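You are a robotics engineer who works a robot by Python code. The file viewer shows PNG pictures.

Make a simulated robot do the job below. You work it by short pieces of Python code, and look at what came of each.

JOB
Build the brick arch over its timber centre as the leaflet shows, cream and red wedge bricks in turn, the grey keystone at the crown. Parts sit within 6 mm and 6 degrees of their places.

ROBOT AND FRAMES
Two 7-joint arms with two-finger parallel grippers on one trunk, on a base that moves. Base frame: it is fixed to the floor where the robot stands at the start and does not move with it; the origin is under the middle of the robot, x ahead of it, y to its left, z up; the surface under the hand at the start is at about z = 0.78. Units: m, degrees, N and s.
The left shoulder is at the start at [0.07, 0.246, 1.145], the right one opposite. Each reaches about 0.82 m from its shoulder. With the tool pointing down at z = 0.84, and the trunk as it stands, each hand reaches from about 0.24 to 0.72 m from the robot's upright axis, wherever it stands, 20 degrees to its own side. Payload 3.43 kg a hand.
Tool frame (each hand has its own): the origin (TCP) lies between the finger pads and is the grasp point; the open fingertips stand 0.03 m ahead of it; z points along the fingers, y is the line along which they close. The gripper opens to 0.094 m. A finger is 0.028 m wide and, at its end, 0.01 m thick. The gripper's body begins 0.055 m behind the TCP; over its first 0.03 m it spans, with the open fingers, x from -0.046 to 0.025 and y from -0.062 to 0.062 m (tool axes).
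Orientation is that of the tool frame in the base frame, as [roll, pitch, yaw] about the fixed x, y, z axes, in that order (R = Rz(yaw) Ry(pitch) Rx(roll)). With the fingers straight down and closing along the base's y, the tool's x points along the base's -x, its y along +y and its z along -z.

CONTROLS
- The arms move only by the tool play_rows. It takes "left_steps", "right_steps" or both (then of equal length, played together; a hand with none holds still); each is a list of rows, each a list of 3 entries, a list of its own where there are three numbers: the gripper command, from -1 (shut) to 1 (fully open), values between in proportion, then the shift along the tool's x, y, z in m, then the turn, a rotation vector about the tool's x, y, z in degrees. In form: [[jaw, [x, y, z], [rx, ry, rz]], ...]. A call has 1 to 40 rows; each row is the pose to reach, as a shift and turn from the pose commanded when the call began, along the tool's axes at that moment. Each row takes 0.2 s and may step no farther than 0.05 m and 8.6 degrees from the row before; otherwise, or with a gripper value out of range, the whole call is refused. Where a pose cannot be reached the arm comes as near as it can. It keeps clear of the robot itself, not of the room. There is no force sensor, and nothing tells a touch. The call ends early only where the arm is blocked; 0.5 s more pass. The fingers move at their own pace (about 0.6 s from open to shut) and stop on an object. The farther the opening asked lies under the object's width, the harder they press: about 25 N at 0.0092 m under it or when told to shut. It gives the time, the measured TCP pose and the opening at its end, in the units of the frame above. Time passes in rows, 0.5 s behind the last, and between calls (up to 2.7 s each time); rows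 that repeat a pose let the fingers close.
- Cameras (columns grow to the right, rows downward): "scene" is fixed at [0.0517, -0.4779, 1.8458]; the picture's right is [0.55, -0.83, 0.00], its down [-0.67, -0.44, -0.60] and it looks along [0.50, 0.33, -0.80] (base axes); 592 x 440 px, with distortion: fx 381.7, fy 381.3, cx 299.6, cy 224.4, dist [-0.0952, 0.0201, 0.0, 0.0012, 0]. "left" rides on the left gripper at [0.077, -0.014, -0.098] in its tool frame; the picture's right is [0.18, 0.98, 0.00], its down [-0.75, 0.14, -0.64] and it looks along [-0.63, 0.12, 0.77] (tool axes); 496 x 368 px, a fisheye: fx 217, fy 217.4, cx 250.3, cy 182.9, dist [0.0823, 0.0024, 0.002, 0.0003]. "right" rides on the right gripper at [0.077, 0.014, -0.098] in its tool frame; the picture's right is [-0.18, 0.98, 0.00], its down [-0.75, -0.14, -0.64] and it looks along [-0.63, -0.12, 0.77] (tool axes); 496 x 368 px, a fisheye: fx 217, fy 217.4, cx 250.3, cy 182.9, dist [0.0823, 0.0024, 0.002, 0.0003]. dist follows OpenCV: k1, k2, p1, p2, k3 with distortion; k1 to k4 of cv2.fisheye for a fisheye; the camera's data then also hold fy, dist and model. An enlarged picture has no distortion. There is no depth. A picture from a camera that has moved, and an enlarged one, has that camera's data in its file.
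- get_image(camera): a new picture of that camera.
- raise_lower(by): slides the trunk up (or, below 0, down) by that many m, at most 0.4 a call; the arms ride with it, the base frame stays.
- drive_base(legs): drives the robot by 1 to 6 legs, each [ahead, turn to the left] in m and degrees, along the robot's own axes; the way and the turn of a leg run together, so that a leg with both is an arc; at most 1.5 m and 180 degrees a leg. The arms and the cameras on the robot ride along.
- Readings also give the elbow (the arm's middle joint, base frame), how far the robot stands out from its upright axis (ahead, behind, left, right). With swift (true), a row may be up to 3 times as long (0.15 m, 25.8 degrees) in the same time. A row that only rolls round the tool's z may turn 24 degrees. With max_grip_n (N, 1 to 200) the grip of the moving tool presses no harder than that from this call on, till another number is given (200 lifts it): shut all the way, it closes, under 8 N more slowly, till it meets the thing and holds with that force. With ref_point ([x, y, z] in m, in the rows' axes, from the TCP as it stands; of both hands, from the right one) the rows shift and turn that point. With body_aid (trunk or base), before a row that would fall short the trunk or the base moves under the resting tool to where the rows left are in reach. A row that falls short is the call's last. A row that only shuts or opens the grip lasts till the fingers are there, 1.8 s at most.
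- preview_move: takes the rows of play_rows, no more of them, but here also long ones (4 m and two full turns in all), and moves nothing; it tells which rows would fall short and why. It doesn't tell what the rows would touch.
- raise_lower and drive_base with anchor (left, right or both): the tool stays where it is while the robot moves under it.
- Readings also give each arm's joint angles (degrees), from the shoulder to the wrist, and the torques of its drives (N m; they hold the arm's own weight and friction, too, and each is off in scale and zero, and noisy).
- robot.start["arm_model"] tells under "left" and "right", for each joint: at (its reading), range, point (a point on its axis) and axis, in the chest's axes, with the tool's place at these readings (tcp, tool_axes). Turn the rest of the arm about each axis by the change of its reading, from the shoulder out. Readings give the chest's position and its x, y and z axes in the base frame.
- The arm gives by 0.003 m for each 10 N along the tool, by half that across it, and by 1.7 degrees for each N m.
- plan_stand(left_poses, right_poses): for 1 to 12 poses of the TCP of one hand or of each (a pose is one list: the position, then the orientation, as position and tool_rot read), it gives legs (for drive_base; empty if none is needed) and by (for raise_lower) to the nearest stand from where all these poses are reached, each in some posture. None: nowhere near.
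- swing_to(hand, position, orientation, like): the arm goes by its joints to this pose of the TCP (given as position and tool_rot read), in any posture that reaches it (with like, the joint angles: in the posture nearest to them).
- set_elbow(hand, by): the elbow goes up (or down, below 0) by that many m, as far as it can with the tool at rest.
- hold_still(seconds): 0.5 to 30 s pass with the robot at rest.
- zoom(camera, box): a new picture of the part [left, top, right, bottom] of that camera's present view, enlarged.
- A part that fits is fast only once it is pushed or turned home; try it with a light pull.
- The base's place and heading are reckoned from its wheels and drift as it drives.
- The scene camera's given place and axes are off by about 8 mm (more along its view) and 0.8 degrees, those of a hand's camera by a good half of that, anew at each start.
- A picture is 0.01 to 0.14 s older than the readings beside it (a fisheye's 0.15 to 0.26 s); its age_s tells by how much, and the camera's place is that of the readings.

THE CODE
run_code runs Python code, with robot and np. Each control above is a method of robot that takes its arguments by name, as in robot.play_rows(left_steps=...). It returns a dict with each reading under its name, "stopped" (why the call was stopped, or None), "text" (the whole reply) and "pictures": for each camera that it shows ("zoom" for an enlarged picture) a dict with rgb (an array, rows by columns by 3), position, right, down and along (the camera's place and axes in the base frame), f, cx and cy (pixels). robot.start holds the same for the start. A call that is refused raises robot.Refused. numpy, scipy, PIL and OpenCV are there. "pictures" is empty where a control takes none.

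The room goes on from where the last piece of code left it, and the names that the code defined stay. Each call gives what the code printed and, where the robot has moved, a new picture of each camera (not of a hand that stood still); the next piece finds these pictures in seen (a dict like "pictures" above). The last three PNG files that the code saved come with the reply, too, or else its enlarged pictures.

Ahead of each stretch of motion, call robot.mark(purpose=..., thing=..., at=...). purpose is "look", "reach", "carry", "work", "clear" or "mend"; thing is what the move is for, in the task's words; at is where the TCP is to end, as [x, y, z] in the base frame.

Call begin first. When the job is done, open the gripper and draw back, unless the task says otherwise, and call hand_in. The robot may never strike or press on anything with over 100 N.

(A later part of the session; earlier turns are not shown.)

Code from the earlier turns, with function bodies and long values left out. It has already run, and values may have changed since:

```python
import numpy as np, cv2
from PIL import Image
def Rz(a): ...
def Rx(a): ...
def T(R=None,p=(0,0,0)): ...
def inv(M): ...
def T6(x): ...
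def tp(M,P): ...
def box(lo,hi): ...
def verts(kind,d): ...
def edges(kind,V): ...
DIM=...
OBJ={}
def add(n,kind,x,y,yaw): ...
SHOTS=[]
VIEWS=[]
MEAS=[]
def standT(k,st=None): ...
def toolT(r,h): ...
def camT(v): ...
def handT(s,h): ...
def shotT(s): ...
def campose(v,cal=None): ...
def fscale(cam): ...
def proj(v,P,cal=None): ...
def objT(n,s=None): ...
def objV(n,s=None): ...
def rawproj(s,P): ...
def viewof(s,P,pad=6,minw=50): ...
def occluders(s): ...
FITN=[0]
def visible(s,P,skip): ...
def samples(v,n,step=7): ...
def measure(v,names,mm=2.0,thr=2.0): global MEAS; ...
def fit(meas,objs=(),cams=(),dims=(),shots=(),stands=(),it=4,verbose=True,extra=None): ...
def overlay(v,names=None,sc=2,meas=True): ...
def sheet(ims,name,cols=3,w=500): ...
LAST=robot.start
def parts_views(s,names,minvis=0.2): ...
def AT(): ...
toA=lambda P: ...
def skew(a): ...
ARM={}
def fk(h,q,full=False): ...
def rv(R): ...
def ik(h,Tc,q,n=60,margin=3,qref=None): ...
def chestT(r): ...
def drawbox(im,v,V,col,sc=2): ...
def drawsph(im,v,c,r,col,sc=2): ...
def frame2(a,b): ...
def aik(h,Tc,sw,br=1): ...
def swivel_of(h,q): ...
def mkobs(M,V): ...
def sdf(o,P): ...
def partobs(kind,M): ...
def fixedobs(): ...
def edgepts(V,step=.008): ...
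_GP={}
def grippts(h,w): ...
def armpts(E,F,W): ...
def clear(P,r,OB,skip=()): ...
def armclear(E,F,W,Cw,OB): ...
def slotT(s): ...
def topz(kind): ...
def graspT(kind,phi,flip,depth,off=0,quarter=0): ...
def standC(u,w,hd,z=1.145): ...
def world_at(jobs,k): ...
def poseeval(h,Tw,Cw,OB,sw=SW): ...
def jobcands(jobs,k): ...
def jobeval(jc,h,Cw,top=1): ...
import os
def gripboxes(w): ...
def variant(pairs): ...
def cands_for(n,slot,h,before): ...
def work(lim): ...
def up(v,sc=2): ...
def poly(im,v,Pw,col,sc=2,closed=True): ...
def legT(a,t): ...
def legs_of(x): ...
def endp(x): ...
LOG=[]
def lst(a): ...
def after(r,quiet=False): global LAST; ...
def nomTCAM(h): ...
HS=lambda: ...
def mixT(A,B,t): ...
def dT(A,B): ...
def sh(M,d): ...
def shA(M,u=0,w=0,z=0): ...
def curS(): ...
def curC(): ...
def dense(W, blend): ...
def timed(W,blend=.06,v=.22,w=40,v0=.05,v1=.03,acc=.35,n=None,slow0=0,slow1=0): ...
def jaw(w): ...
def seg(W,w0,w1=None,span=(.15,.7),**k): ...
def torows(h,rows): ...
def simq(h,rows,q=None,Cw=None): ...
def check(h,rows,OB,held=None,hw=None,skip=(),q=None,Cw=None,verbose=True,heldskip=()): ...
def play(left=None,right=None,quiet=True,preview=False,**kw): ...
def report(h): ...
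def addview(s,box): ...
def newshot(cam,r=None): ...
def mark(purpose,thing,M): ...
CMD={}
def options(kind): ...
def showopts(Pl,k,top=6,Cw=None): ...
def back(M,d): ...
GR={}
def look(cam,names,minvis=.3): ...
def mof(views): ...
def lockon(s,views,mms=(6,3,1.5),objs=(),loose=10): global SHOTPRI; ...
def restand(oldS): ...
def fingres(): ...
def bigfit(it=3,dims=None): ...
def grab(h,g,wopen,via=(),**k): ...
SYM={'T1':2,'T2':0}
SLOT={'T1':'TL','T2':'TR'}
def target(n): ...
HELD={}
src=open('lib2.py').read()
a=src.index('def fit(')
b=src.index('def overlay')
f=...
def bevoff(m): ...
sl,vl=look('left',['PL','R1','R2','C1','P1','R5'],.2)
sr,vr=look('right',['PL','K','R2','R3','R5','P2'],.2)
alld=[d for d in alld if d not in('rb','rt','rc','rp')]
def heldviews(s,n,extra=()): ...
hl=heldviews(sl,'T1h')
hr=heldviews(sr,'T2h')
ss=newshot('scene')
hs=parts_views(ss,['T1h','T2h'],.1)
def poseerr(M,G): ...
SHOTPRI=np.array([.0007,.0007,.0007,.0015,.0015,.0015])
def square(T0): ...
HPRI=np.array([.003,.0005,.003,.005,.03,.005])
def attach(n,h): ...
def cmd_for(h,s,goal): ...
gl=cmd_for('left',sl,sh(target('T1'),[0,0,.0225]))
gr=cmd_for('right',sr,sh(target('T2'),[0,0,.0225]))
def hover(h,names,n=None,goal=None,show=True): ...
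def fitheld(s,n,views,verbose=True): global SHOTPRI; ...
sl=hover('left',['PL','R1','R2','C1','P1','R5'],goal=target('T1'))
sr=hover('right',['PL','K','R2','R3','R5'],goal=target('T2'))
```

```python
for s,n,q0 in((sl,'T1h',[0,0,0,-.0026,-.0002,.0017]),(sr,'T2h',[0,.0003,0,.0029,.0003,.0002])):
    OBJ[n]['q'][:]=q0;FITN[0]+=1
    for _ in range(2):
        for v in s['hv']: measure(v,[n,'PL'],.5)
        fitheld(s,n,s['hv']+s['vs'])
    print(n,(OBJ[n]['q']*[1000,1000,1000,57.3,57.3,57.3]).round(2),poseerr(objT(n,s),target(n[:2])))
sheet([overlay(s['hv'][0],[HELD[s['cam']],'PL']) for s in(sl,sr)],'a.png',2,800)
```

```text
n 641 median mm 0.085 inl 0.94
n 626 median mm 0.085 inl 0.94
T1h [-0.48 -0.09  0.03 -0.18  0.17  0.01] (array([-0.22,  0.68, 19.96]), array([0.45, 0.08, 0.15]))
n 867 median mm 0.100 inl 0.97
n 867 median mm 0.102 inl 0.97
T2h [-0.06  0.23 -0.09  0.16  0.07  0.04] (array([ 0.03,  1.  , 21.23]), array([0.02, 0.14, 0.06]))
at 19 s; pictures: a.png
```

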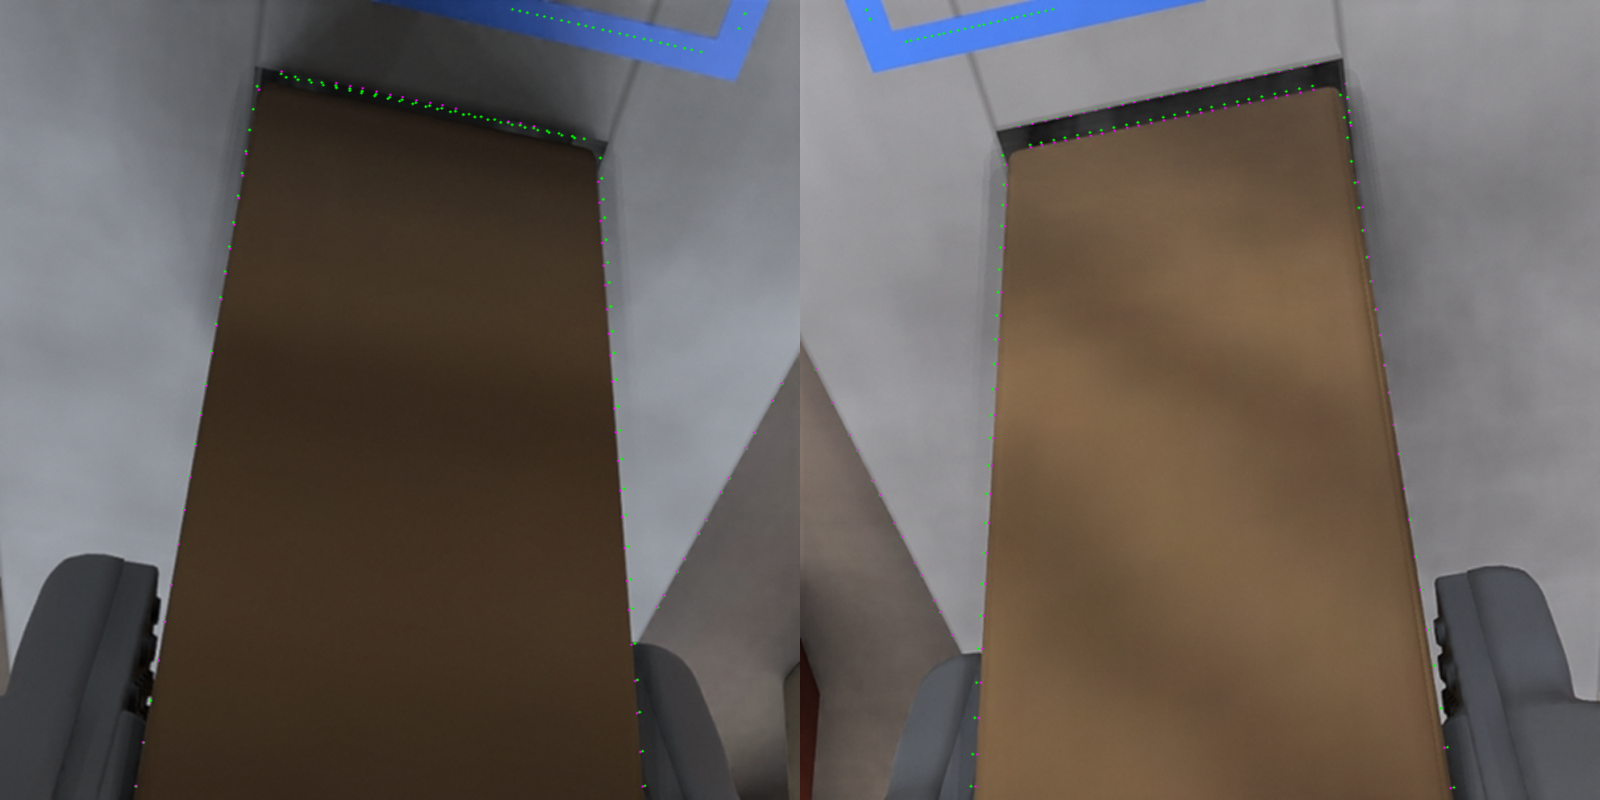

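```python
print([v['age_s'] for v in sl['hv']+sr['hv']])
OBJ['T1h']['q'][:]=[-.0001,0,0,-.0026,0,.001]
print(poseerr(objT('T1h',sl),target('T1')))
rows={}
for h,s,n in(('left',sl,'T1'),('right',sr,'T2')):
    e=poseerr(objT(HELD[h],s),target(n))[0]/1000;a=shA(CMD[h],u=-e[0],w=-e[1])
    z=e[2];rows[h]=[(a,0)]+[(sh(a,[0,0,-d]),0) for d in(.002,.005,.01,.015,z-.001,z+.002,z+.003,z+.003)]
mark('work','timber posts',rows['left'][-1][0])
tq0={h:LAST[h+'_joint torques'] for h in CMD}
r=play(**rows)
for h in CMD: print(h,tq0[h],LAST[h+'_joint torques'])
```

```text
[0.235, 0.235, 0.179, 0.179]
(array([-0.13,  0.3 , 19.93]), array([0.28, 0.05, 0.2 ]))
left t 20.8 at [0.0025 0.1255 0.8832] off mm [ 1.9 -0.2  4.4] deg [ 0.33 -0.08  0.09] w 0.0438 q [ 155.   34.  -20.  123.    5.  -34. -105.] sw 20 chest z 1.1456
right t 20.8 at [-0.0007 -0.1254  0.8843] off mm [-1.5 -0.4  3.3] deg [ 0.12 -0.15  0.11] w 0.0441 q [134. -16.  37. 101.   9. -26. -57.] sw 17 chest z 1.1456
left [9.93, -7.64, 3.94, -2.41, 0.27, -0.03, -0.02] [8.36, -7.03, 2.59, -1.32, 0.0, 0.27, -0.03]
right [10.45, 5.36, 2.99, -8.01, 0.19, 0.26, 0.06] [8.09, 3.24, 1.01, -4.84, -0.03, -0.2, 0.07]
at 21 s; pictures: scene, right, left
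```

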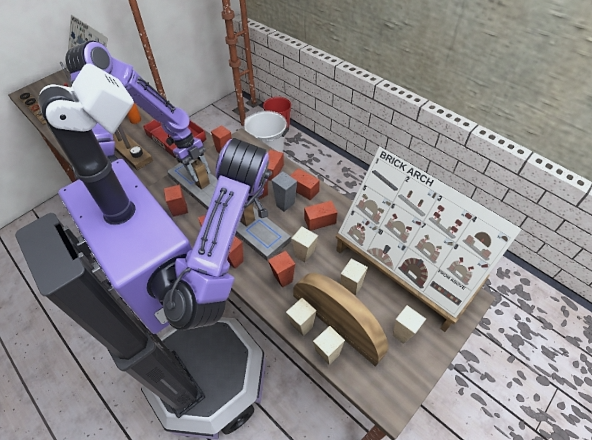

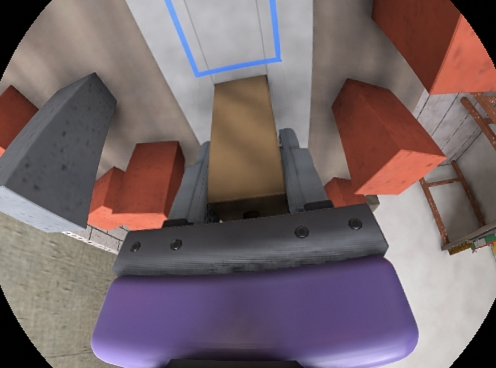

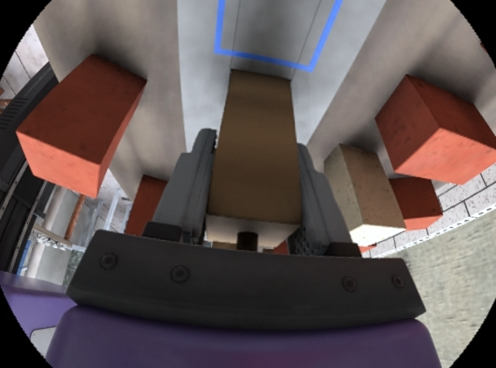

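```python
seat={h:CMD[h].copy() for h in CMD}
rows={h:[(sh(seat[h],[0,0,d]),0) for d in(-.002,-.004,-.004,0,.004,.007,.007)] for h in CMD}
mark('work','timber posts',rows['left'][-1][0])
r=play(**rows)
for h in CMD: print(h,LAST[h+'_joint torques'])
```

```text
left t 22.6 at [0.0016 0.126  0.8864] off mm [0.9 0.2 0.6] deg [0.33 0.01 0.15] w 0.0438 q [ 156.   33.  -20.  124.    6.  -34. -104.] sw 20 chest z 1.1461
right t 22.6 at [ 0.0014 -0.1237  0.8886] off mm [0.5 1.3 0.6] deg [-0.18  0.14  0.02] w 0.0441 q [134. -16.  37. 102.   9. -27. -56.] sw 17 chest z 1.1461
left [9.83, -8.66, 4.39, -2.34, 0.44, -0.05, 0.06]
right [11.31, 5.09, 3.62, -8.1, 0.34, 0.12, 0.05]
at 23 s; pictures: scene, right, left
```

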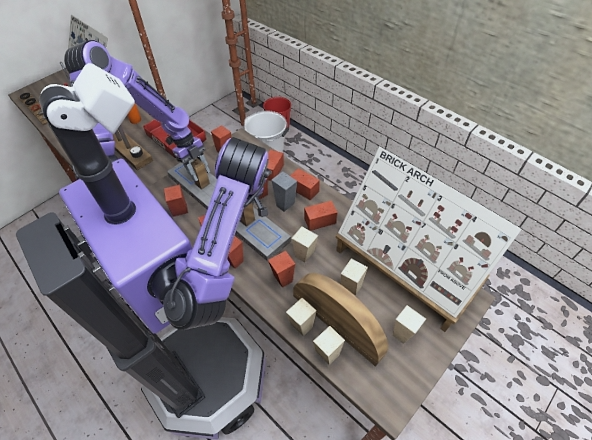

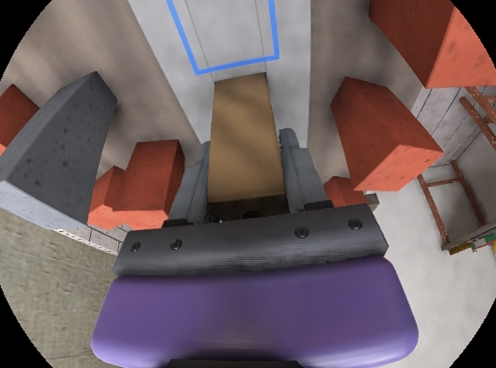

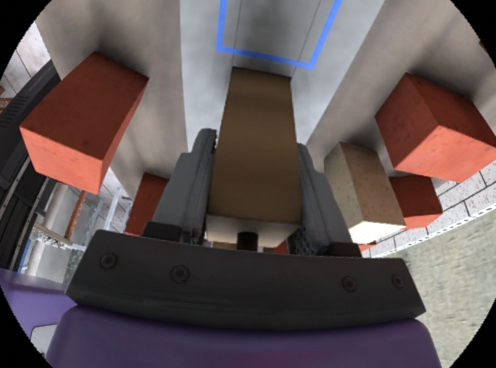

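```python
lib8=r'''
def timed(W,blend=.06,v=.22,w=40,v0=.05,v1=.012,acc=.35,n=None,slow0=0,slow1=0):
    P,U=dense(W,blend);d=np.array([dT(P[i],P[i+1]) for i in range(len(P)-1)]);s=np.maximum(d[:,0],d[:,1]*v/w)+1e-9;S=np.r_[0,np.cumsum(s)]
    g=np.linspace(0,S[-1],600);m=(g[1:]+g[:-1])/2;rem=S[-1]-m
    vel=np.minimum(v,np.minimum(np.sqrt(v0**2+2*acc*np.maximum(0,m-slow0)),np.minimum(np.sqrt(v1**2+2*acc*np.maximum(0,rem-slow1)),v1+4*rem)));t=np.r_[0,np.cumsum(np.diff(g)/vel)]
    n=max(n or 1,int(np.ceil(t[-1]/.2)));out=[];uu=[]
    for x in np.interp(np.interp(np.arange(1,n+1)*t[-1]/n,t,g),S,np.arange(len(P))):
        i=min(int(x),len(P)-2);out.append(mixT(P[i],P[i+1],x-i));uu.append(U[i])
    return out,np.array(uu)
def gripboxes(w):
    B=[box((-.046,-.062,-.13),(.025,.062,-.054))]
    for s in(-1,1):
        for y0,y1,z0,z1,x in((w/2,w/2+.010,0.005,.03,.0142),(w/2-.0022,w/2+.015,-.042,.012,.015),(w/2,w/2+.016,-.08,-.04,.016)):
            B.append(box((-x,min(s*y0,s*y1),z0),(x,max(s*y0,s*y1),z1)))
    return B
_GP.clear()
def now_obs(extra={},without=()):
    OB=fixedobs()
    for n,o in OBJ.items():
        if o.get('gone') or o['mode']=='held' or n in without: continue
        OB[n]=partobs(o['kind'],objT(n))
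        if o['kind']=='post': OB[n+'pin']=mkobs(objT(n),box((-.005,-.005,.11),(.005,.005,.135)))
    for n,(k,M) in extra.items(): OB[n]=partobs(k,M)
    return OB
def release(h,name,M=None):
    k=HELD.pop(h);M=objT(k) if M is None else M;OBJ[k]['gone']=True
    OBJ[name]=dict(kind=OBJ[k]['kind'],mode='free',T0=M.copy(),q=np.zeros(6),pri=np.array([.002,.002,.001,.01,.01,.02]));FITN[0]+=1
def evalrows(h,rows,OB,q=None,Cw=None,held=None,hw=0,skip=(),heldskip=(),tail=0):
    Cw=curC() if Cw is None else Cw;Q,E=simq(h,rows,q,Cw);lim=ARM[h]['lim'];mg=np.degrees(np.minimum(Q-lim[:,0],lim[:,1]-Q)).min()
    ca=cg=ch=(9,None)
    if E.max()<.001:
        HP=edgepts(verts(held[0],DIM),.012) if held else None
        for i,((M,w),qq) in enumerate(zip(rows,Q)):
            _,AX,PT=fk(h,qq,True);Pa,ra=armpts(PT[3][None],PT[4][None],PT[5][None]);ca=min(ca,clear(tp(Cw,Pa[0]),ra,OB),key=lambda x:x[0])
            P,r=grippts(h,max(w,hw));cg=min(cg,clear(tp(M,P),r,OB,skip),key=lambda x:x[0])
    return dict(Q=Q,err=E.max(),mg=mg,ca=ca,cg=cg,dq=np.degrees(np.abs(np.diff(Q,axis=0)).max()),trav=np.degrees(np.abs(np.diff(Q,axis=0)).sum()),n=len(rows),q4=np.degrees(Q[:,3].min()))
def fmt(e): return 'n%d err%.3f mg%.0f dq%.0f tr%.0f q4 %.0f arm %.3f %s hand %.3f %s q %s'%(e['n'],e['err'],e['mg'],e['dq'],e['trav'],e['q4'],*e['ca'],*e['cg'],np.degrees(e['Q'][-1]).round().astype(int).tolist())
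'''
open('lib8.py','w').write(lib8);exec(lib8)
def zup(M,z): M=M.copy();M[2,3]=z;return M
def pier_reach(S,g,zc=.965): return [S,zup(back(S,.03),max(zc,S[2,3]+.07)),zup(back(g,.06),max(g[2,3]+.08,zc-.03)),g]
def pier_carry(g,p,zc=.965): return [g,zup(g,zc),zup(p,max(zc,p[2,3]+.06)),sh(p,[0,0,.012])]
def search_pier(h,n,slot,S,OB,q=None,Cw=None,phis=(-30,-15,0,15,30),top=5):
    out=[]
    for ph in phis:
        for f in(0,1):
            G=graspT('pier',ph,f,.010);g=objT(n)@G;P,r=grippts(h,.074)
            if clear(tp(g,P),r,OB)[0]<.002: continue
            e1=evalrows(h,seg(pier_reach(S,g),.074,blend=.05),OB,q,Cw)
            if e1['err']>.001: continue
            for sy in(0,2):
                p=slotT(slot)@T(Rz(90*sy))@G;e2=evalrows(h,seg(pier_carry(g,p),0,blend=.05),OB,e1['Q'][-1],Cw,hw=.06,skip=[n])
                if e2['err']<.001: out.append((e1['trav']+e2['trav'],ph,f,sy,e1,e2,inv(AT())@p))
    out.sort(key=lambda x:x[0])
    for o in out[:top]: print(n,o[1:4],'x',o[6][:3,0].round(2),'z',o[6][:3,2].round(2));print('    ',fmt(o[4]));print('    ',fmt(o[5]))
    return out
OB=now_obs({'TL':('post',slotT('TL')),'TR':('post',slotT('TR'))})
oL=search_pier('left','P1','PL1',CMD['left'],OB);oR=search_pier('right','P3','PR1',CMD['right'],OB)
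```

```text
P1 (0, 1, 0) x [ 0.  1. -0.] z [-0. -0. -1.]
     n18 err0.000 mg4 dq6 tr250 q4 84 arm 0.148 R6 hand 0.007 P1 q [122, 31, 9, 84, -24, -49, -152]
     n18 err0.000 mg6 dq7 tr273 q4 85 arm 0.161 TL hand 0.019 C1 q [151, 23, -25, 122, -8, -26, -97]
P1 (0, 0, 0) x [-0. -1. -0.] z [ 0.  0. -1.]
     n18 err0.000 mg4 dq9 tr298 q4 84 arm 0.144 C1 hand 0.007 P1 q [119, 0, -22, 84, 43, -47, -14]
     n18 err0.000 mg11 dq6 tr229 q4 85 arm 0.157 TL hand 0.019 C1 q [135, -4, -36, 122, 65, -38, 30]
P1 (0, 0, 2) x [ 0.  1. -0.] z [-0. -0. -1.]
     n18 err0.000 mg4 dq9 tr298 q4 84 arm 0.144 C1 hand 0.007 P1 q [119, 0, -22, 84, 43, -47, -14]
     n19 err0.000 mg9 dq8 tr311 q4 85 arm 0.159 C1 hand 0.019 C1 q [150, 21, -26, 122, -2, -26, -102]
P3 (-15, 1, 2) x [-0.   -0.97  0.26] z [-0.   -0.26 -0.97]
     n16 err0.000 mg9 dq7 tr216 q4 71 arm 0.108 leaflet hand 0.007 P3 q [114, -13, 19, 71, -27, -43, -98]
     n15 err0.000 mg4 dq12 tr257 q4 73 arm 0.113 leaflet hand 0.010 TR q [132, -19, 38, 97, -23, -59, -10]
P3 (-30, 1, 2) x [-0.   -0.87  0.5 ] z [-0.   -0.5  -0.87]
     n16 err0.000 mg4 dq12 tr221 q4 80 arm 0.113 K hand 0.007 P3 q [118, -19, 17, 80, -57, -35, -69]
     n15 err0.000 mg4 dq12 tr283 q4 81 arm 0.121 TR hand -0.003 TR q [120, -19, 45, 88, -30, -87, 10]
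P3 (0, 1, 2) x [-0. -1. -0.] z [ 0.  0. -1.]
     n15 err0.000 mg9 dq8 tr244 q4 58 arm 0.067 leaflet hand 0.007 P3 q [105, -5, 29, 58, -16, -64, -107]
     n15 err0.000 mg4 dq9 tr273 q4 59 arm 0.072 leaflet hand 0.028 TR q [139, -19, 32, 104, -5, -37, -38]
P3 (0, 1, 0) x [ 0.  1. -0.] z [-0. -0. -1.]
     n15 err0.000 mg9 dq8 tr244 q4 58 arm 0.067 leaflet hand 0.007 P3 q [105, -5, 29, 58, -16, -64, -107]
     n22 err0.000 mg4 dq9 tr299 q4 59 arm 0.072 leaflet hand 0.031 K q [102, 15, 65, 104, -61, -79, -168]
P3 (15, 1, 0) x [ 0.    0.97 -0.26] z [-0.   -0.26 -0.97]
     n15 err0.000 mg9 dq13 tr294 q4 34 arm 0.033 leaflet hand 0.007 P3 q [93, -5, 36, 34, -1, -90, -109]
     n22 err0.000 mg6 dq6 tr280 q4 37 arm 0.035 leaflet hand 0.021 leaflet q [112, -1, 56, 97, -47, -83, -166]
at 23 s; pictures: none, as the robot has not moved
```

```python
rows={h:[(sh(seat[h],[0,0,d]),0) for d in(.004,.0015,.0015)]+[(sh(seat[h],[0,0,.002]),0),(sh(seat[h],[0,0,.002]),.074)] for h in CMD}
for h in rows: rows[h]=rows[h][:2]+[(sh(seat[h],[0,0,.0015]),0),(sh(seat[h],[0,0,.0015]),.074)]
mark('clear','timber posts',rows['left'][-1][0])
r=play(**rows)
release('left','TL',slotT('TL'));release('right','TR',slotT('TR'))
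SLOT.update(P1='PL1',P3='PR1');SYM.update(P1=0,P3=2);GR['P1']=graspT('pier',0,1,.010);GR['P3']=graspT('pier',0,1,.010)
OB=now_obs()
def reach_rows(W,w0,w1,**k):
    a=seg(W,w0,w1,**k);return a+[(W[-1],w1),(W[-1],0.)]
gl=objT('P1')@GR['P1'];gr=objT('P3')@GR['P3']
al=reach_rows(pier_reach(CMD['left'],gl),.074,.074,blend=.05,v1=.02);ar=reach_rows(pier_reach(CMD['right'],gr),.074,.074,blend=.05,n=len(al)-2,v1=.02)
check('left',al,OB,hw=.062);check('right',ar,OB,hw=.062);play(left=al,right=ar,preview=True)
```

```text
left t 23.7 at [0.0015 0.1272 0.8808] off mm [0.9 1.5 0.5] deg [ 0.23 -0.08  0.09] w 0.074 q [ 155.   34.  -20.  124.    5.  -34. -105.] sw 20 chest z 1.1461
right t 23.7 at [-0.0003 -0.1241  0.8826] off mm [-1.1  0.9  0.1] deg [-0.18  0.04  0.08] w 0.0738 q [134. -16.  37. 101.   9. -26. -56.] sw 17 chest z 1.1461
left 19 rows; ikerr 0.0000; margin 4 (j1 row 2); q4min 84; maxdq 7; swivel [20. 21. 23. 25. 27. 25. 25.] qend [ 122.   31.    9.   84.  -25.  -49. -152.]
   arm min 0.1476 R6 row 16 | 99 99 99 99 99 99 99 99 99 99 99 99 99 99 99 99 99 99 99
   hand min 0.0009 P1 row 18 | 14 13 10 6 6 12 16 28 45 42 38 30 18 11 6 6 6 6 0
right 19 rows; ikerr 0.0001; margin 8 (j2 row 0); q4min 58; maxdq 7; swivel [16. 17. 21. 24. 27. 27. 27.] qend [ 105.   -5.   29.   58.  -16.  -64. -107.]
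   arm min 0.0673 leaflet row 16 | 99 99 99 99 99 99 99 99 99 99 99 99 85 75 70 68 67 67 67
   hand min 0.0009 P3 row 18 | 14 14 11 16 28 24 14 13 12 20 34 35 21 9 6 6 6 6 0
every row is in reach
at 24 s; pictures: scene, right, left
```

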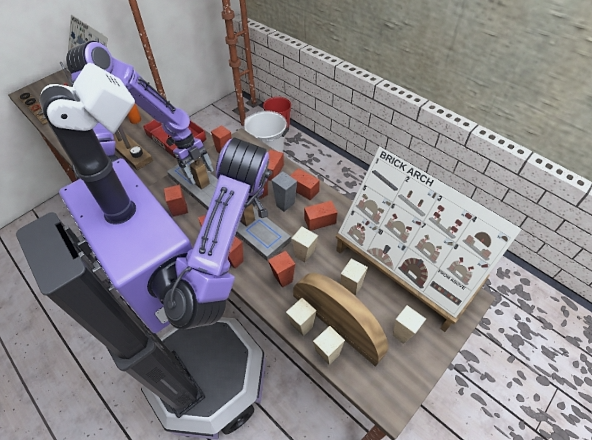

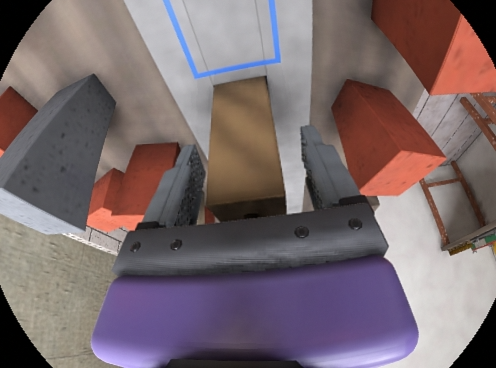

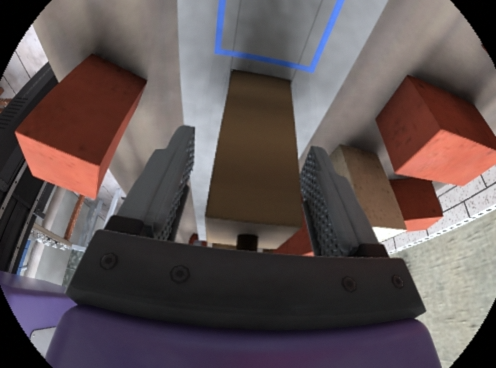

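```python
def survey(h,statics,objs,mms=(2,1.2,.8)):
    s,vs=look(h,statics,.2);lockon(s,vs,mms=(4,2,1.5));hv=[]
    for n in objs: hv+=heldviews(s,n)
    for mm in mms:
        for v in hv: measure(v,[v['for']],mm)
        global SHOTPRI
        keep=SHOTPRI.copy();SHOTPRI=keep*2;fit(mof(hv+vs),objs=list(objs),shots=[s['id']],verbose=mm==mms[-1]);SHOTPRI=keep
    s['hv']=hv;s['vs']=vs
    for n in objs: print(n,'err',poseerr(objT(n),slotT(n)@T(Rz(180*(np.trace(slotT(n)[:3,:3].T@objT(n)[:3,:3])<1)))),'sd',(fit.sd(OBJ[n]['q'])*[1000,1000,1000,57.3,57.3,57.3]).round(2))
    return s
sl=survey('left',['PL','R1','C1','P1'],['TL']);sr=survey('right',['PL','K','R2','R3'],['TR'])
def pier_reach(S,g,zc=.99): return [S,zup(back(S,.03),max(zc,S[2,3]+.08)),zup(back(g,.06),g[2,3]+.115),g]
al=reach_rows(pier_reach(CMD['left'],gl),.074,.074,blend=[0,.035,.05,0],v1=.02);ar=reach_rows(pier_reach(CMD['right'],gr),.074,.074,blend=[0,.035,.05,0],n=len(al)-2,v1=.02)
OB=now_obs();check('left',al,OB,hw=.062);check('right',ar,OB,hw=.062);play(left=al,right=ar,preview=True)
```

```text
n 409 median mm 0.143 inl 0.95
left e [ 0.0752 -1.0377  0.0428 -0.1412  0.0527 -0.0695]
n 522 median mm 0.110 inl 0.96
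TL err (array([0.13, 0.1 , 0.07]), array([0.52, 0.04, 0.27])) sd [0.54 0.33 0.19 0.15 0.32 0.63]
n 497 median mm 0.111 inl 0.94
right e [ 1.3878 -0.074   0.2282  0.05   -0.0957 -0.0745]
n 604 median mm 0.096 inl 0.95
TR err (array([0.28, 0.17, 0.27]), array([0.32, 0.02, 0.36])) sd [0.64 0.35 0.26 0.14 0.35 0.76]
left 20 rows; ikerr 0.0000; margin 4 (j1 row 2); q4min 84; maxdq 19; swivel [20. 10. 11. 14. 13.] qend [ 123.   22.    1.   84.   -9.  -45. -163.]
   arm min 0.1499 C1 row 17 | 99 99 99 99 99 99 99 99 99 99 99 99 99 99 99 99 99 99 99 99
   hand min 0.0009 P1 row 19 | 14 14 31 32 30 27 27 34 42 56 57 51 40 21 11 6 6 6 6 0
right 20 rows; ikerr 0.0001; margin 8 (j2 row 0); q4min 58; maxdq 7; swivel [16. 17. 23. 27. 27.] qend [ 105.   -5.   29.   58.  -16.  -64. -106.]
   arm min 0.0672 leaflet row 17 | 99 99 99 99 99 99 99 99 99 99 99 99 99 85 76 70 68 67 67 67
   hand min 0.0009 P3 row 19 | 14 14 19 37 37 45 39 33 31 28 32 40 34 23 9 6 6 6 6 0
every row is in reach
at 24 s; pictures: scene, 233_zoom.png, 234_zoom.png, 235_zoom.png
```

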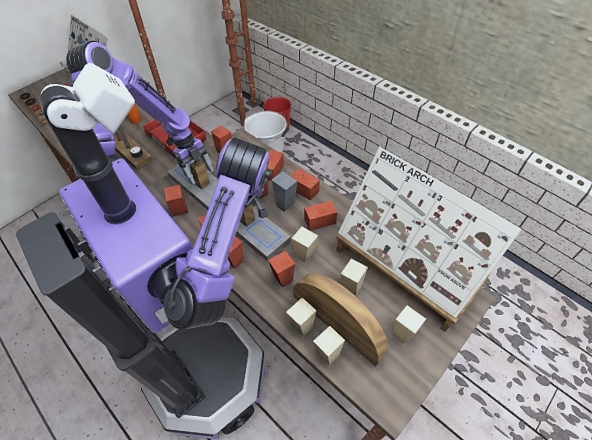

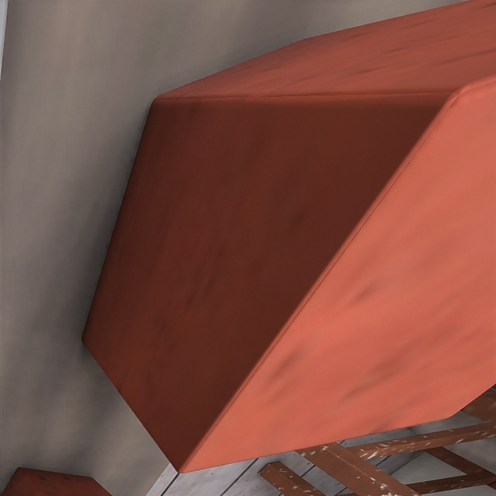

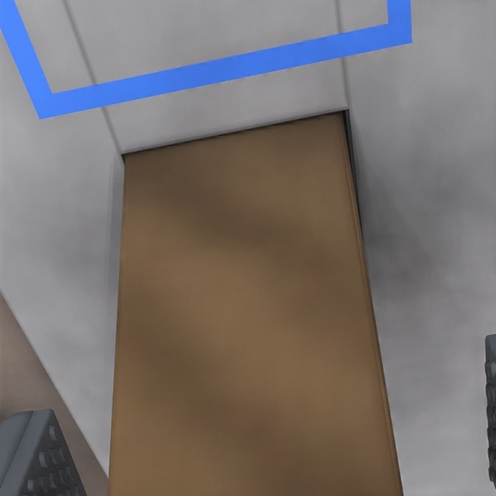

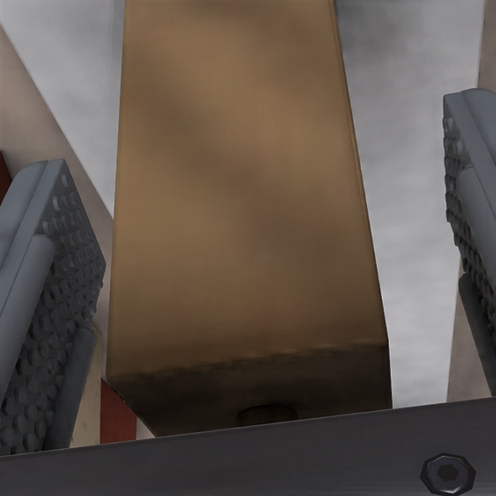

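```python
W=[CMD['left'],shA(CMD['left'],w=.065,z=.06),shA(zup(gl,gl[2,3]+.115),w=.005),gl]
al=reach_rows(W,.074,.074,blend=[0,.025,.05,0],v1=.02,n=18)
check('left',al,OB,hw=.062);print(len(al),len(ar))
```

```text
left 20 rows; ikerr 0.0000; margin 4 (j1 row 2); q4min 84; maxdq 8; swivel [20. 22. 25. 27. 25.] qend [ 122.   31.    9.   84.  -25.  -49. -152.]
   arm min 0.1477 R6 row 17 | 99 99 99 99 99 99 99 99 99 99 99 99 99 99 99 99 99 99 99 99
   hand min 0.0009 P1 row 19 | 14 14 22 25 27 29 32 39 51 53 51 44 31 16 8 6 6 6 6 0
20 20
at 24 s; pictures: none, as the robot has not moved
```

```python
mark('reach','red pier bricks',gl)
r=play(left=al,right=ar)
if all(.056<r[h+'_width']<.063 for h in CMD):
    attach('P1','left');attach('P3','right')
    OB=now_obs()
    pl=target('P1')@GR['P1'];pr=target('P3')@GR['P3']
    cl=seg(pier_carry(gl,pl,.955),0,blend=.045);cr=seg(pier_carry(gr,pr,.955),0,blend=.045)
    n=max(len(cl),len(cr));cl=seg(pier_carry(gl,pl,.955),0,blend=.045,n=n);cr=seg(pier_carry(gr,pr,.955),0,blend=.045,n=n)
    check('left',cl,OB,held=('pier',inv(GR['P1'])),hw=.06);check('right',cr,OB,held=('pier',inv(GR['P3'])),hw=.06);play(left=cl,right=cr,preview=True)
```

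```text
left t 28.7 at [0.1687 0.1447 0.8347] off mm [-1.7  3.4  2.3] deg [ 0.21 -0.29  0.18] w 0.0603 q [ 123.   30.    9.   84.  -24.  -49. -152.] sw 24 chest z 1.1461
right t 28.7 at [ 0.1879 -0.2923  0.8486] off mm [ 1.5  7.3 16.2] deg [ 2.11 -1.58  0.02] w 0.0579 q [ 107.   -4.   30.   59.  -15.  -62. -108.] sw 27 chest z 1.1461
left 18 rows; ikerr 0.0001; margin 8 (j1 row 12); q4min 84; maxdq 6; swivel [24. 26. 20. 14.  9.  5.] qend [150.  22. -25. 122.  -6. -26. -98.]
   arm min 0.1591 TLpin row 0 | 99 99 99 99 99 99 99 99 99 99 99 99 99 99 99 99 99 99
   hand min 0.0191 C1 row 1 | 19 19 27 43 52 61 65 62 53 48 48 49 48 49 48 37 31 28
   held min 0.0036 TL row 11 | 16 32 32 27 25 23 29 24 15 7 4 3 6 12 14 14 14 12
right 18 rows; ikerr 0.0001; margin 4 (j2 row 13); q4min 57; maxdq 7; swivel [27. 26. 19. 11.  4.  7.] qend [138. -19.  31. 104.  -5. -38. -39.]
   arm min 0.0711 leaflet row 0 | 71 77 87 99 99 99 99 99 99 99 99 99 99 99 99 99 99 99
   hand min 0.0278 TR row 17 | 31 32 32 32 34 43 44 37 35 41 53 67 54 49 40 34 29 27
   held min 0.0120 PL row 17 | 12 34 59 56 44 32 27 31 28 31 40 27 17 14 13 13 13 12
every row is in reach
at 29 s; pictures: scene, right, left
```

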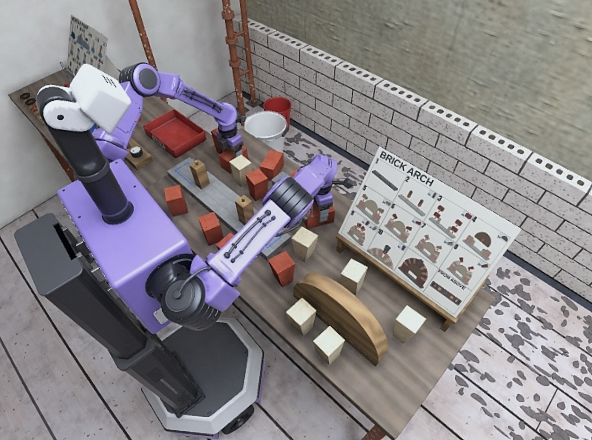

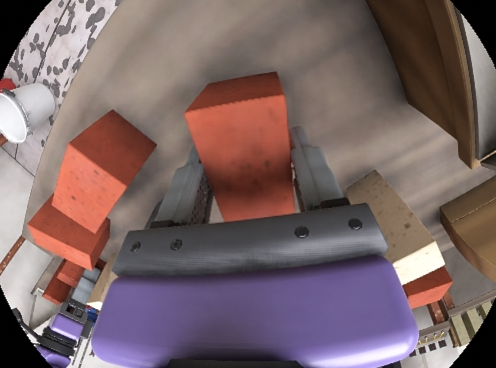

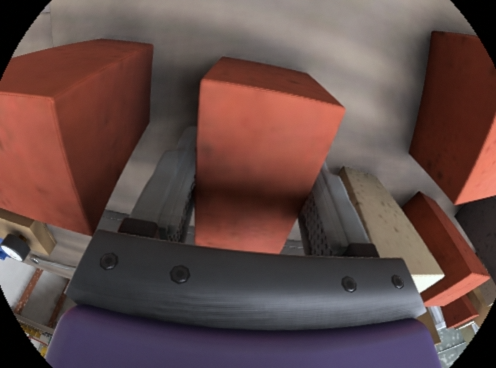

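```python
print(r['text'])
k=HELD.pop('right');OBJ[k]['gone']=True;OBJ['P3']['gone']=False
sr,vr=look('right',['P4','C2','P2','K'],.2);lockon(sr,vr)
v=addview(sr,[150,50,350,240]);im=overlay(v,['P3'])
Image.fromarray(im).save('a.png')
ss=newshot('scene');v2=addview(ss,[285,170,365,240]);Image.fromarray(overlay(v2,['P3'])).save('b.png')
sl=newshot('left');v3=addview(sl,[150,40,370,260]);Image.fromarray(overlay(v3,['P1h'])).save('c.png')
print(poseerr(handT(sr,'right'),CMD['right']))
```

```text
clock: 28.7
left_position: [0.8557, 0.3636, 0.8347]
left_tool_rot: [-179.8, -0.3, -7.6]
left_width: 0.0603
left_joint angles: [122.5, 30.2, 8.6, 84.2, -23.6, -48.9, -152.0]
left_joint torques: [15.29, -3.49, 4.07, -4.42, 0.02, 0.06, 0.03]
left_elbow: [0.6268, 0.4379, 1.2564]
right_position: [0.7985, -0.0701, 0.8486]
right_tool_rot: [-177.4, -0.4, -38.1]
right_width: 0.0579
right_joint angles: [107.3, -4.2, 29.6, 59.1, -15.2, -62.0, -107.8]
right_joint torques: [-0.65, 2.63, -10.59, 5.58, -2.29, -2.6, 0.12]
right_elbow: [0.516, -0.1536, 1.2041]
left joints allow a turn about the tool's z of: [40.0, -360.0]
right joints allow a turn about the tool's z of: [160.0, -80.0]
trunk travel left (down, up): [-0.725, 0.115]
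robot x, y, heading: [0.2322, 0.1435, -15.6]
stands out: [0.692, 0.272, 0.459, 0.309]
chest position: [0.2302, 0.1472, 1.1461]
chest axes: [[0.9625, -0.2714, 0.0035], [0.2714, 0.9625, -0.002], [-0.0028, 0.0029, 1.0]]
n 229 median mm 0.101 inl 0.89
right e [ 1.5387 -0.8855  0.9021 -0.201   0.1026  0.0671]
(array([ 2.08,  6.99, 15.93]), array([ 1.81, -1.56,  0.03]))
at 29 s; pictures: a.png, b.png, c.png
```

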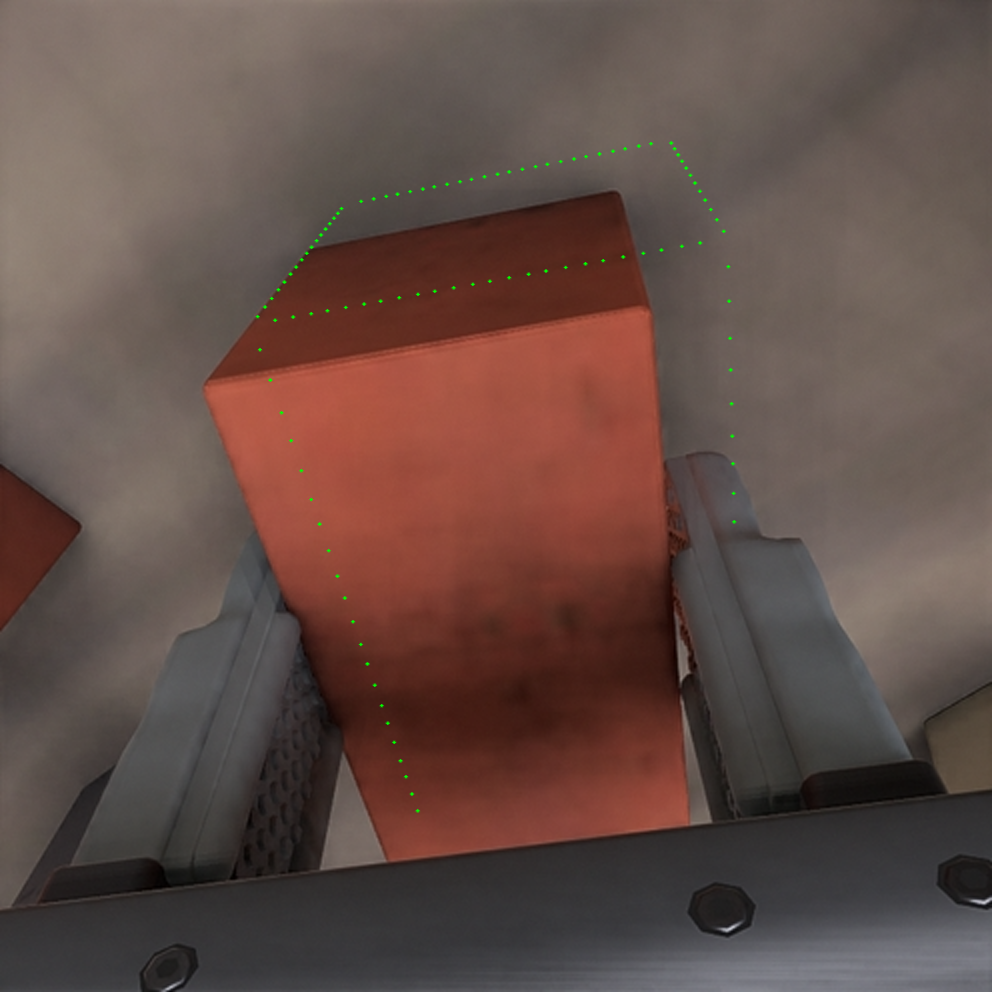

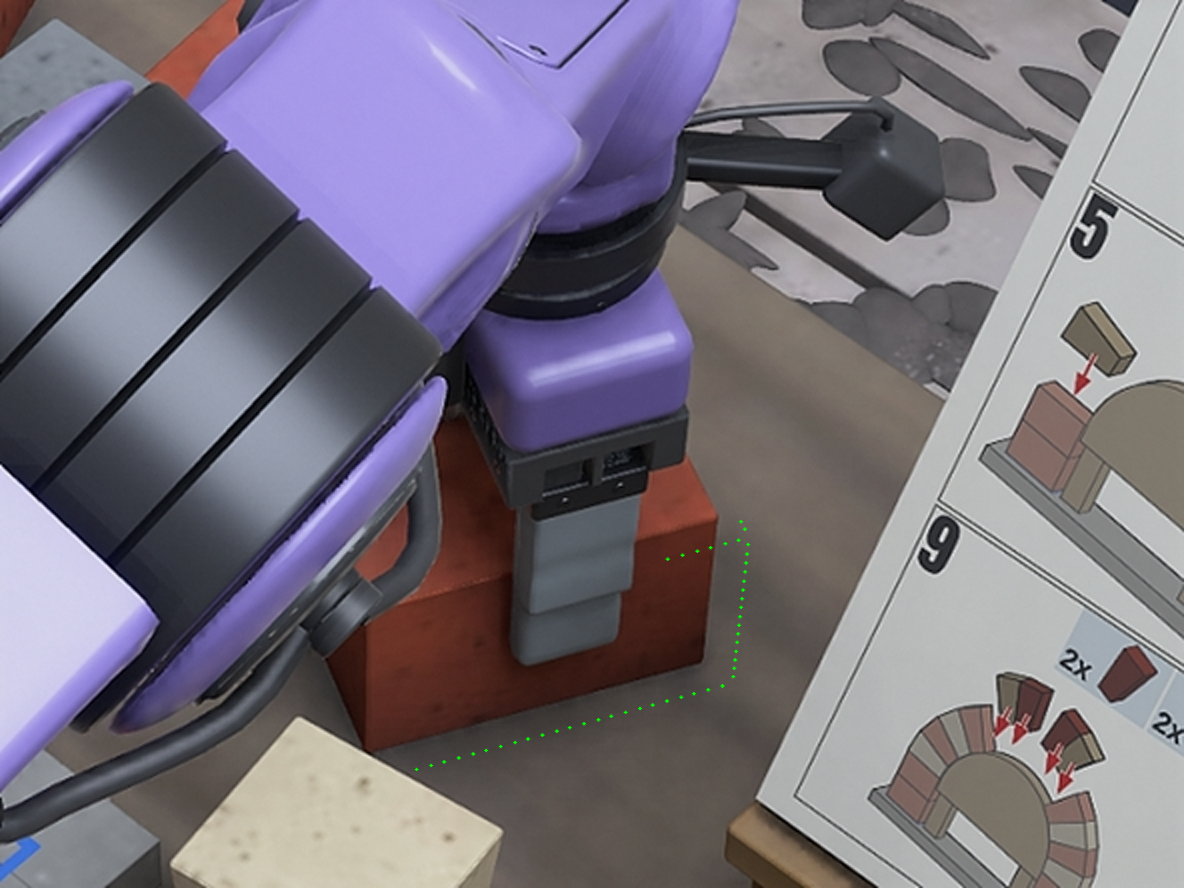

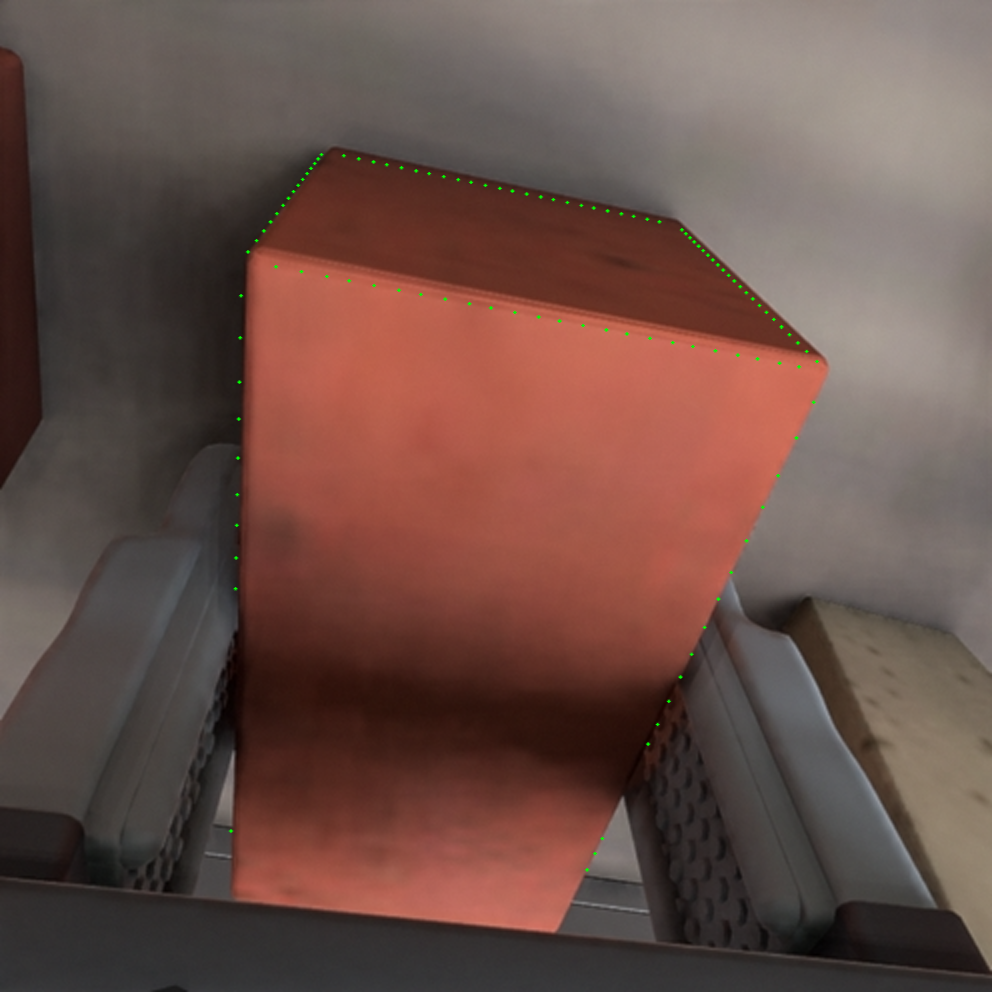

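```python
print(sorted(os.listdir('.'))[-25:])
OBJ['P3b']=dict(kind='pier',mode='table',q=OBJ['P3']['q'].copy());OBJ['P3']['gone']=True
d=handT(sr,'right')[:3,:3]@[-.005,-.009,0];OBJ['P3b']['q'][:2]+=d[:2]
for s in(sr,ss): s['objs']=[n for n in s['objs'] if n!='P3']+['P3b']
FITN[0]+=1
for mm in(5,3,1.5):
    measure(v,['P3b'],mm);measure(v2,['P3b'],mm);fit(mof([v,v2]),objs=['P3b'])
print('brick moved',inv(objT('P3'))@objT('P3b'))
print('brick in hand',inv(handT(sr,'right'))@objT('P3b'))
for M,w in ar[-10:]: D=inv(gr)@M;print((D[:3,3]*1000).round(1),np.degrees(rv(D[:3,:3])).round(1),w)
for l in LOG: print(l['clock'],l['right_joint angles'],l['right_joint torques'])
sheet([overlay(v,['P3b']),overlay(v2,['P3b'])],'a.png',2,800)
```

```text
['.link', '.mark', '.new', '.shown', 'a.png', 'b.png', 'c.png', 'lib.py', 'lib2.py', 'lib3.py', 'lib4.py', 'lib5.py', 'lib6.py', 'lib7.py', 'lib8.py', 'now.json', 'pics', 'printed.txt']
n 106 median mm 0.103 inl 1.00
n 106 median mm 0.104 inl 1.00
n 107 median mm 0.103 inl 1.00
brick moved [[ 1.     -0.0017  0.     -0.0055]
 [ 0.0017  1.      0.      0.0088]
 [ 0.      0.      1.      0.    ]
 [ 0.      0.      0.      1.    ]]
brick in hand [[ 1.     -0.0015  0.0091 -0.0047]
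 [-0.0011 -0.9992 -0.0407  0.0012]
 [ 0.0092  0.0407 -0.9991  0.0702]
 [ 0.      0.      0.      1.    ]]
[ -55.7  -13.3 -124.8] [ 2.5 -4.1 14.2] 0.074
[ -30.8   -7.4 -118.5] [ 1.4 -2.3  7.8] 0.074
[ -7.2  -1.7 -97.4] [ 0.3 -0.5  1.8] 0.074
[  0.    0.  -62.1] [0. 0. 0.] 0.074
[  0.   0. -32.] [0. 0. 0.] 0.074
[ -0.   0. -14.] [0. 0. 0.] 0.074
[ 0.   0.  -4.8] [0. 0. 0.] 0.074
[0. 0. 0.] [0. 0. 0.] 0.074
[0. 0. 0.] [0. 0. 0.] 0.074
[0. 0. 0.] [0. 0. 0.] 0.0
6.5 [144.9, -1.0, 10.1, 75.4, 18.5, -82.8, 34.5] [13.25, 0.53, 0.74, -11.26, 0.14, 0.04, 0.07]
10.0 [154.4, 34.3, -37.1, 92.8, 19.5, -36.7, -42.0] [8.08, -7.81, 1.78, -9.99, 0.13, 0.35, 0.08]
12.6 [138.2, 41.3, -26.1, 83.4, 18.3, -30.4, -43.0] [8.99, -7.26, 1.59, -9.07, 0.23, 0.26, 0.11]
17.6 [138.5, -13.8, 38.1, 103.0, 10.7, -29.8, -54.8] [10.15, 4.55, 2.9, -9.07, 0.2, 0.31, 0.08]
18.9 [137.0, -14.8, 37.8, 102.2, 10.3, -28.7, -55.1] [10.45, 5.36, 2.99, -8.01, 0.19, 0.26, 0.06]
20.8 [133.6, -15.6, 36.6, 101.4, 9.0, -25.8, -56.7] [8.09, 3.24, 1.01, -4.84, -0.03, -0.2, 0.07]
22.6 [134.4, -15.5, 36.9, 101.6, 9.2, -26.7, -56.0] [11.31, 5.09, 3.62, -8.1, 0.34, 0.12, 0.05]
23.7 [133.6, -15.8, 36.6, 101.4, 8.9, -25.9, -56.3] [10.14, 4.17, 3.19, -7.8, 0.3, 0.13, 0.2]
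28.7 [107.3, -4.2, 29.6, 59.1, -15.2, -62.0, -107.8] [-0.65, 2.63, -10.59, 5.58, -2.29, -2.6, 0.12]
at 29 s; pictures: a.png
```

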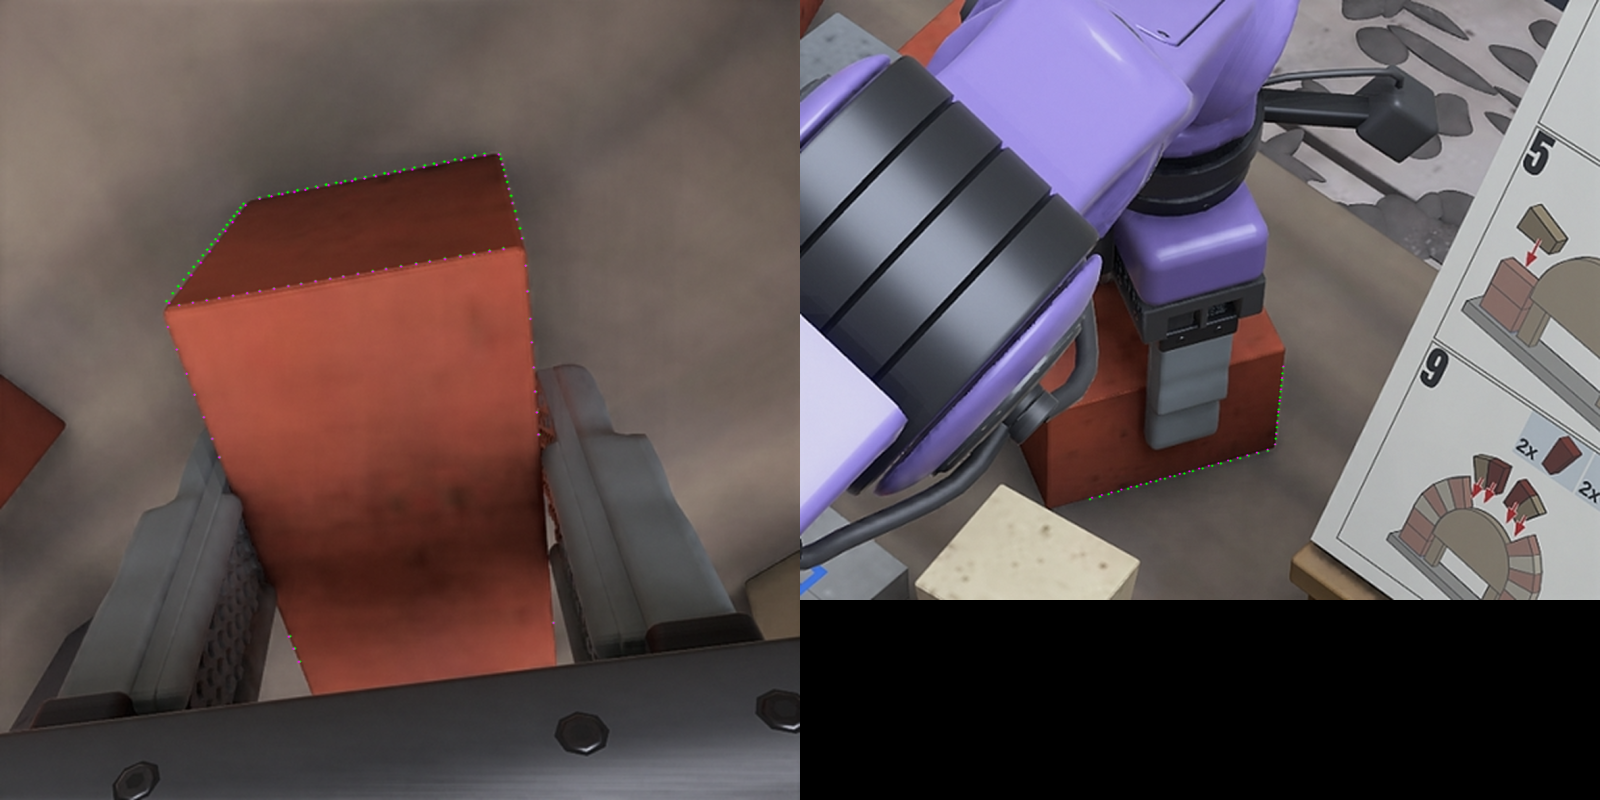

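```python
ims=[]
for s in SHOTS:
    if s['cam']=='scene' and 'raw' in s:
        im=cv2.resize(s['raw'][190:240,295:345],None,fx=10,fy=10,interpolation=cv2.INTER_CUBIC)
        uv,_=rawproj(s,objV('P3'))
        for u_ in uv: cv2.circle(im,tuple(map(int,(u_-[295,190]+.5)*10)),3,(0,255,0),-1)
        cv2.putText(im,str(s['r']['clock']),(10,30),0,1,(255,255,255),2);ims.append(im)
sheet(ims,'a.png',3,500)
def jac(h,q):
    M,AX,PT=fk(h,q,True);return np.r_[np.cross(AX,M[:3,3]-PT).T,AX.T],M,AX,PT
def gravreg(h,q):
    J,M,AX,PT=jac(h,q);cols=[]
    for P,n in((PT[3],3),(PT[4],4),(PT[5],5),(M[:3,3],7)):
        c=np.cross(AX,P-PT)[:,2];c[n:]=0;cols.append(c*9.81)
    return np.array(cols).T
free=[robot.start]+LOG[:4]+[LOG[5],LOG[7]]
X=np.concatenate([gravreg('right',np.radians(l['right_joint angles'])) for l in free]);Y=np.concatenate([l['right_joint torques'] for l in free])
MG=np.linalg.lstsq(X,Y,rcond=None)[0];print(MG,np.std((Y-X@MG).reshape(-1,7),0))
q=np.radians(LAST['right_joint angles']);dt=np.array(LAST['right_joint torques'])-gravreg('right',q)@MG;J,M,_,_=jac('right',q)
Wt=np.diag(1/np.array([1,1,1,.7,.2,.2,.1]));Fw=-np.linalg.lstsq(Wt@J.T,Wt@dt,rcond=None)[0];Rc=(inv(AT())@curC())[:3,:3];print(dt,'force on hand (u,w,z)',Rc@Fw[:3],'moment',Rc@Fw[3:])
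```

```text
[-10.3705  13.0095  -0.1005  -0.9908] [0.691  0.7138 0.7292 1.243  0.1544 0.2835 0.0428]
[-14.1887   1.3069 -13.8339  14.4141  -2.2589  -2.5277   0.12  ] force on hand (u,w,z) [57.4279 25.1169 17.1886] moment [-1.0616 10.4515  0.4766]
at 29 s; pictures: a.png
```

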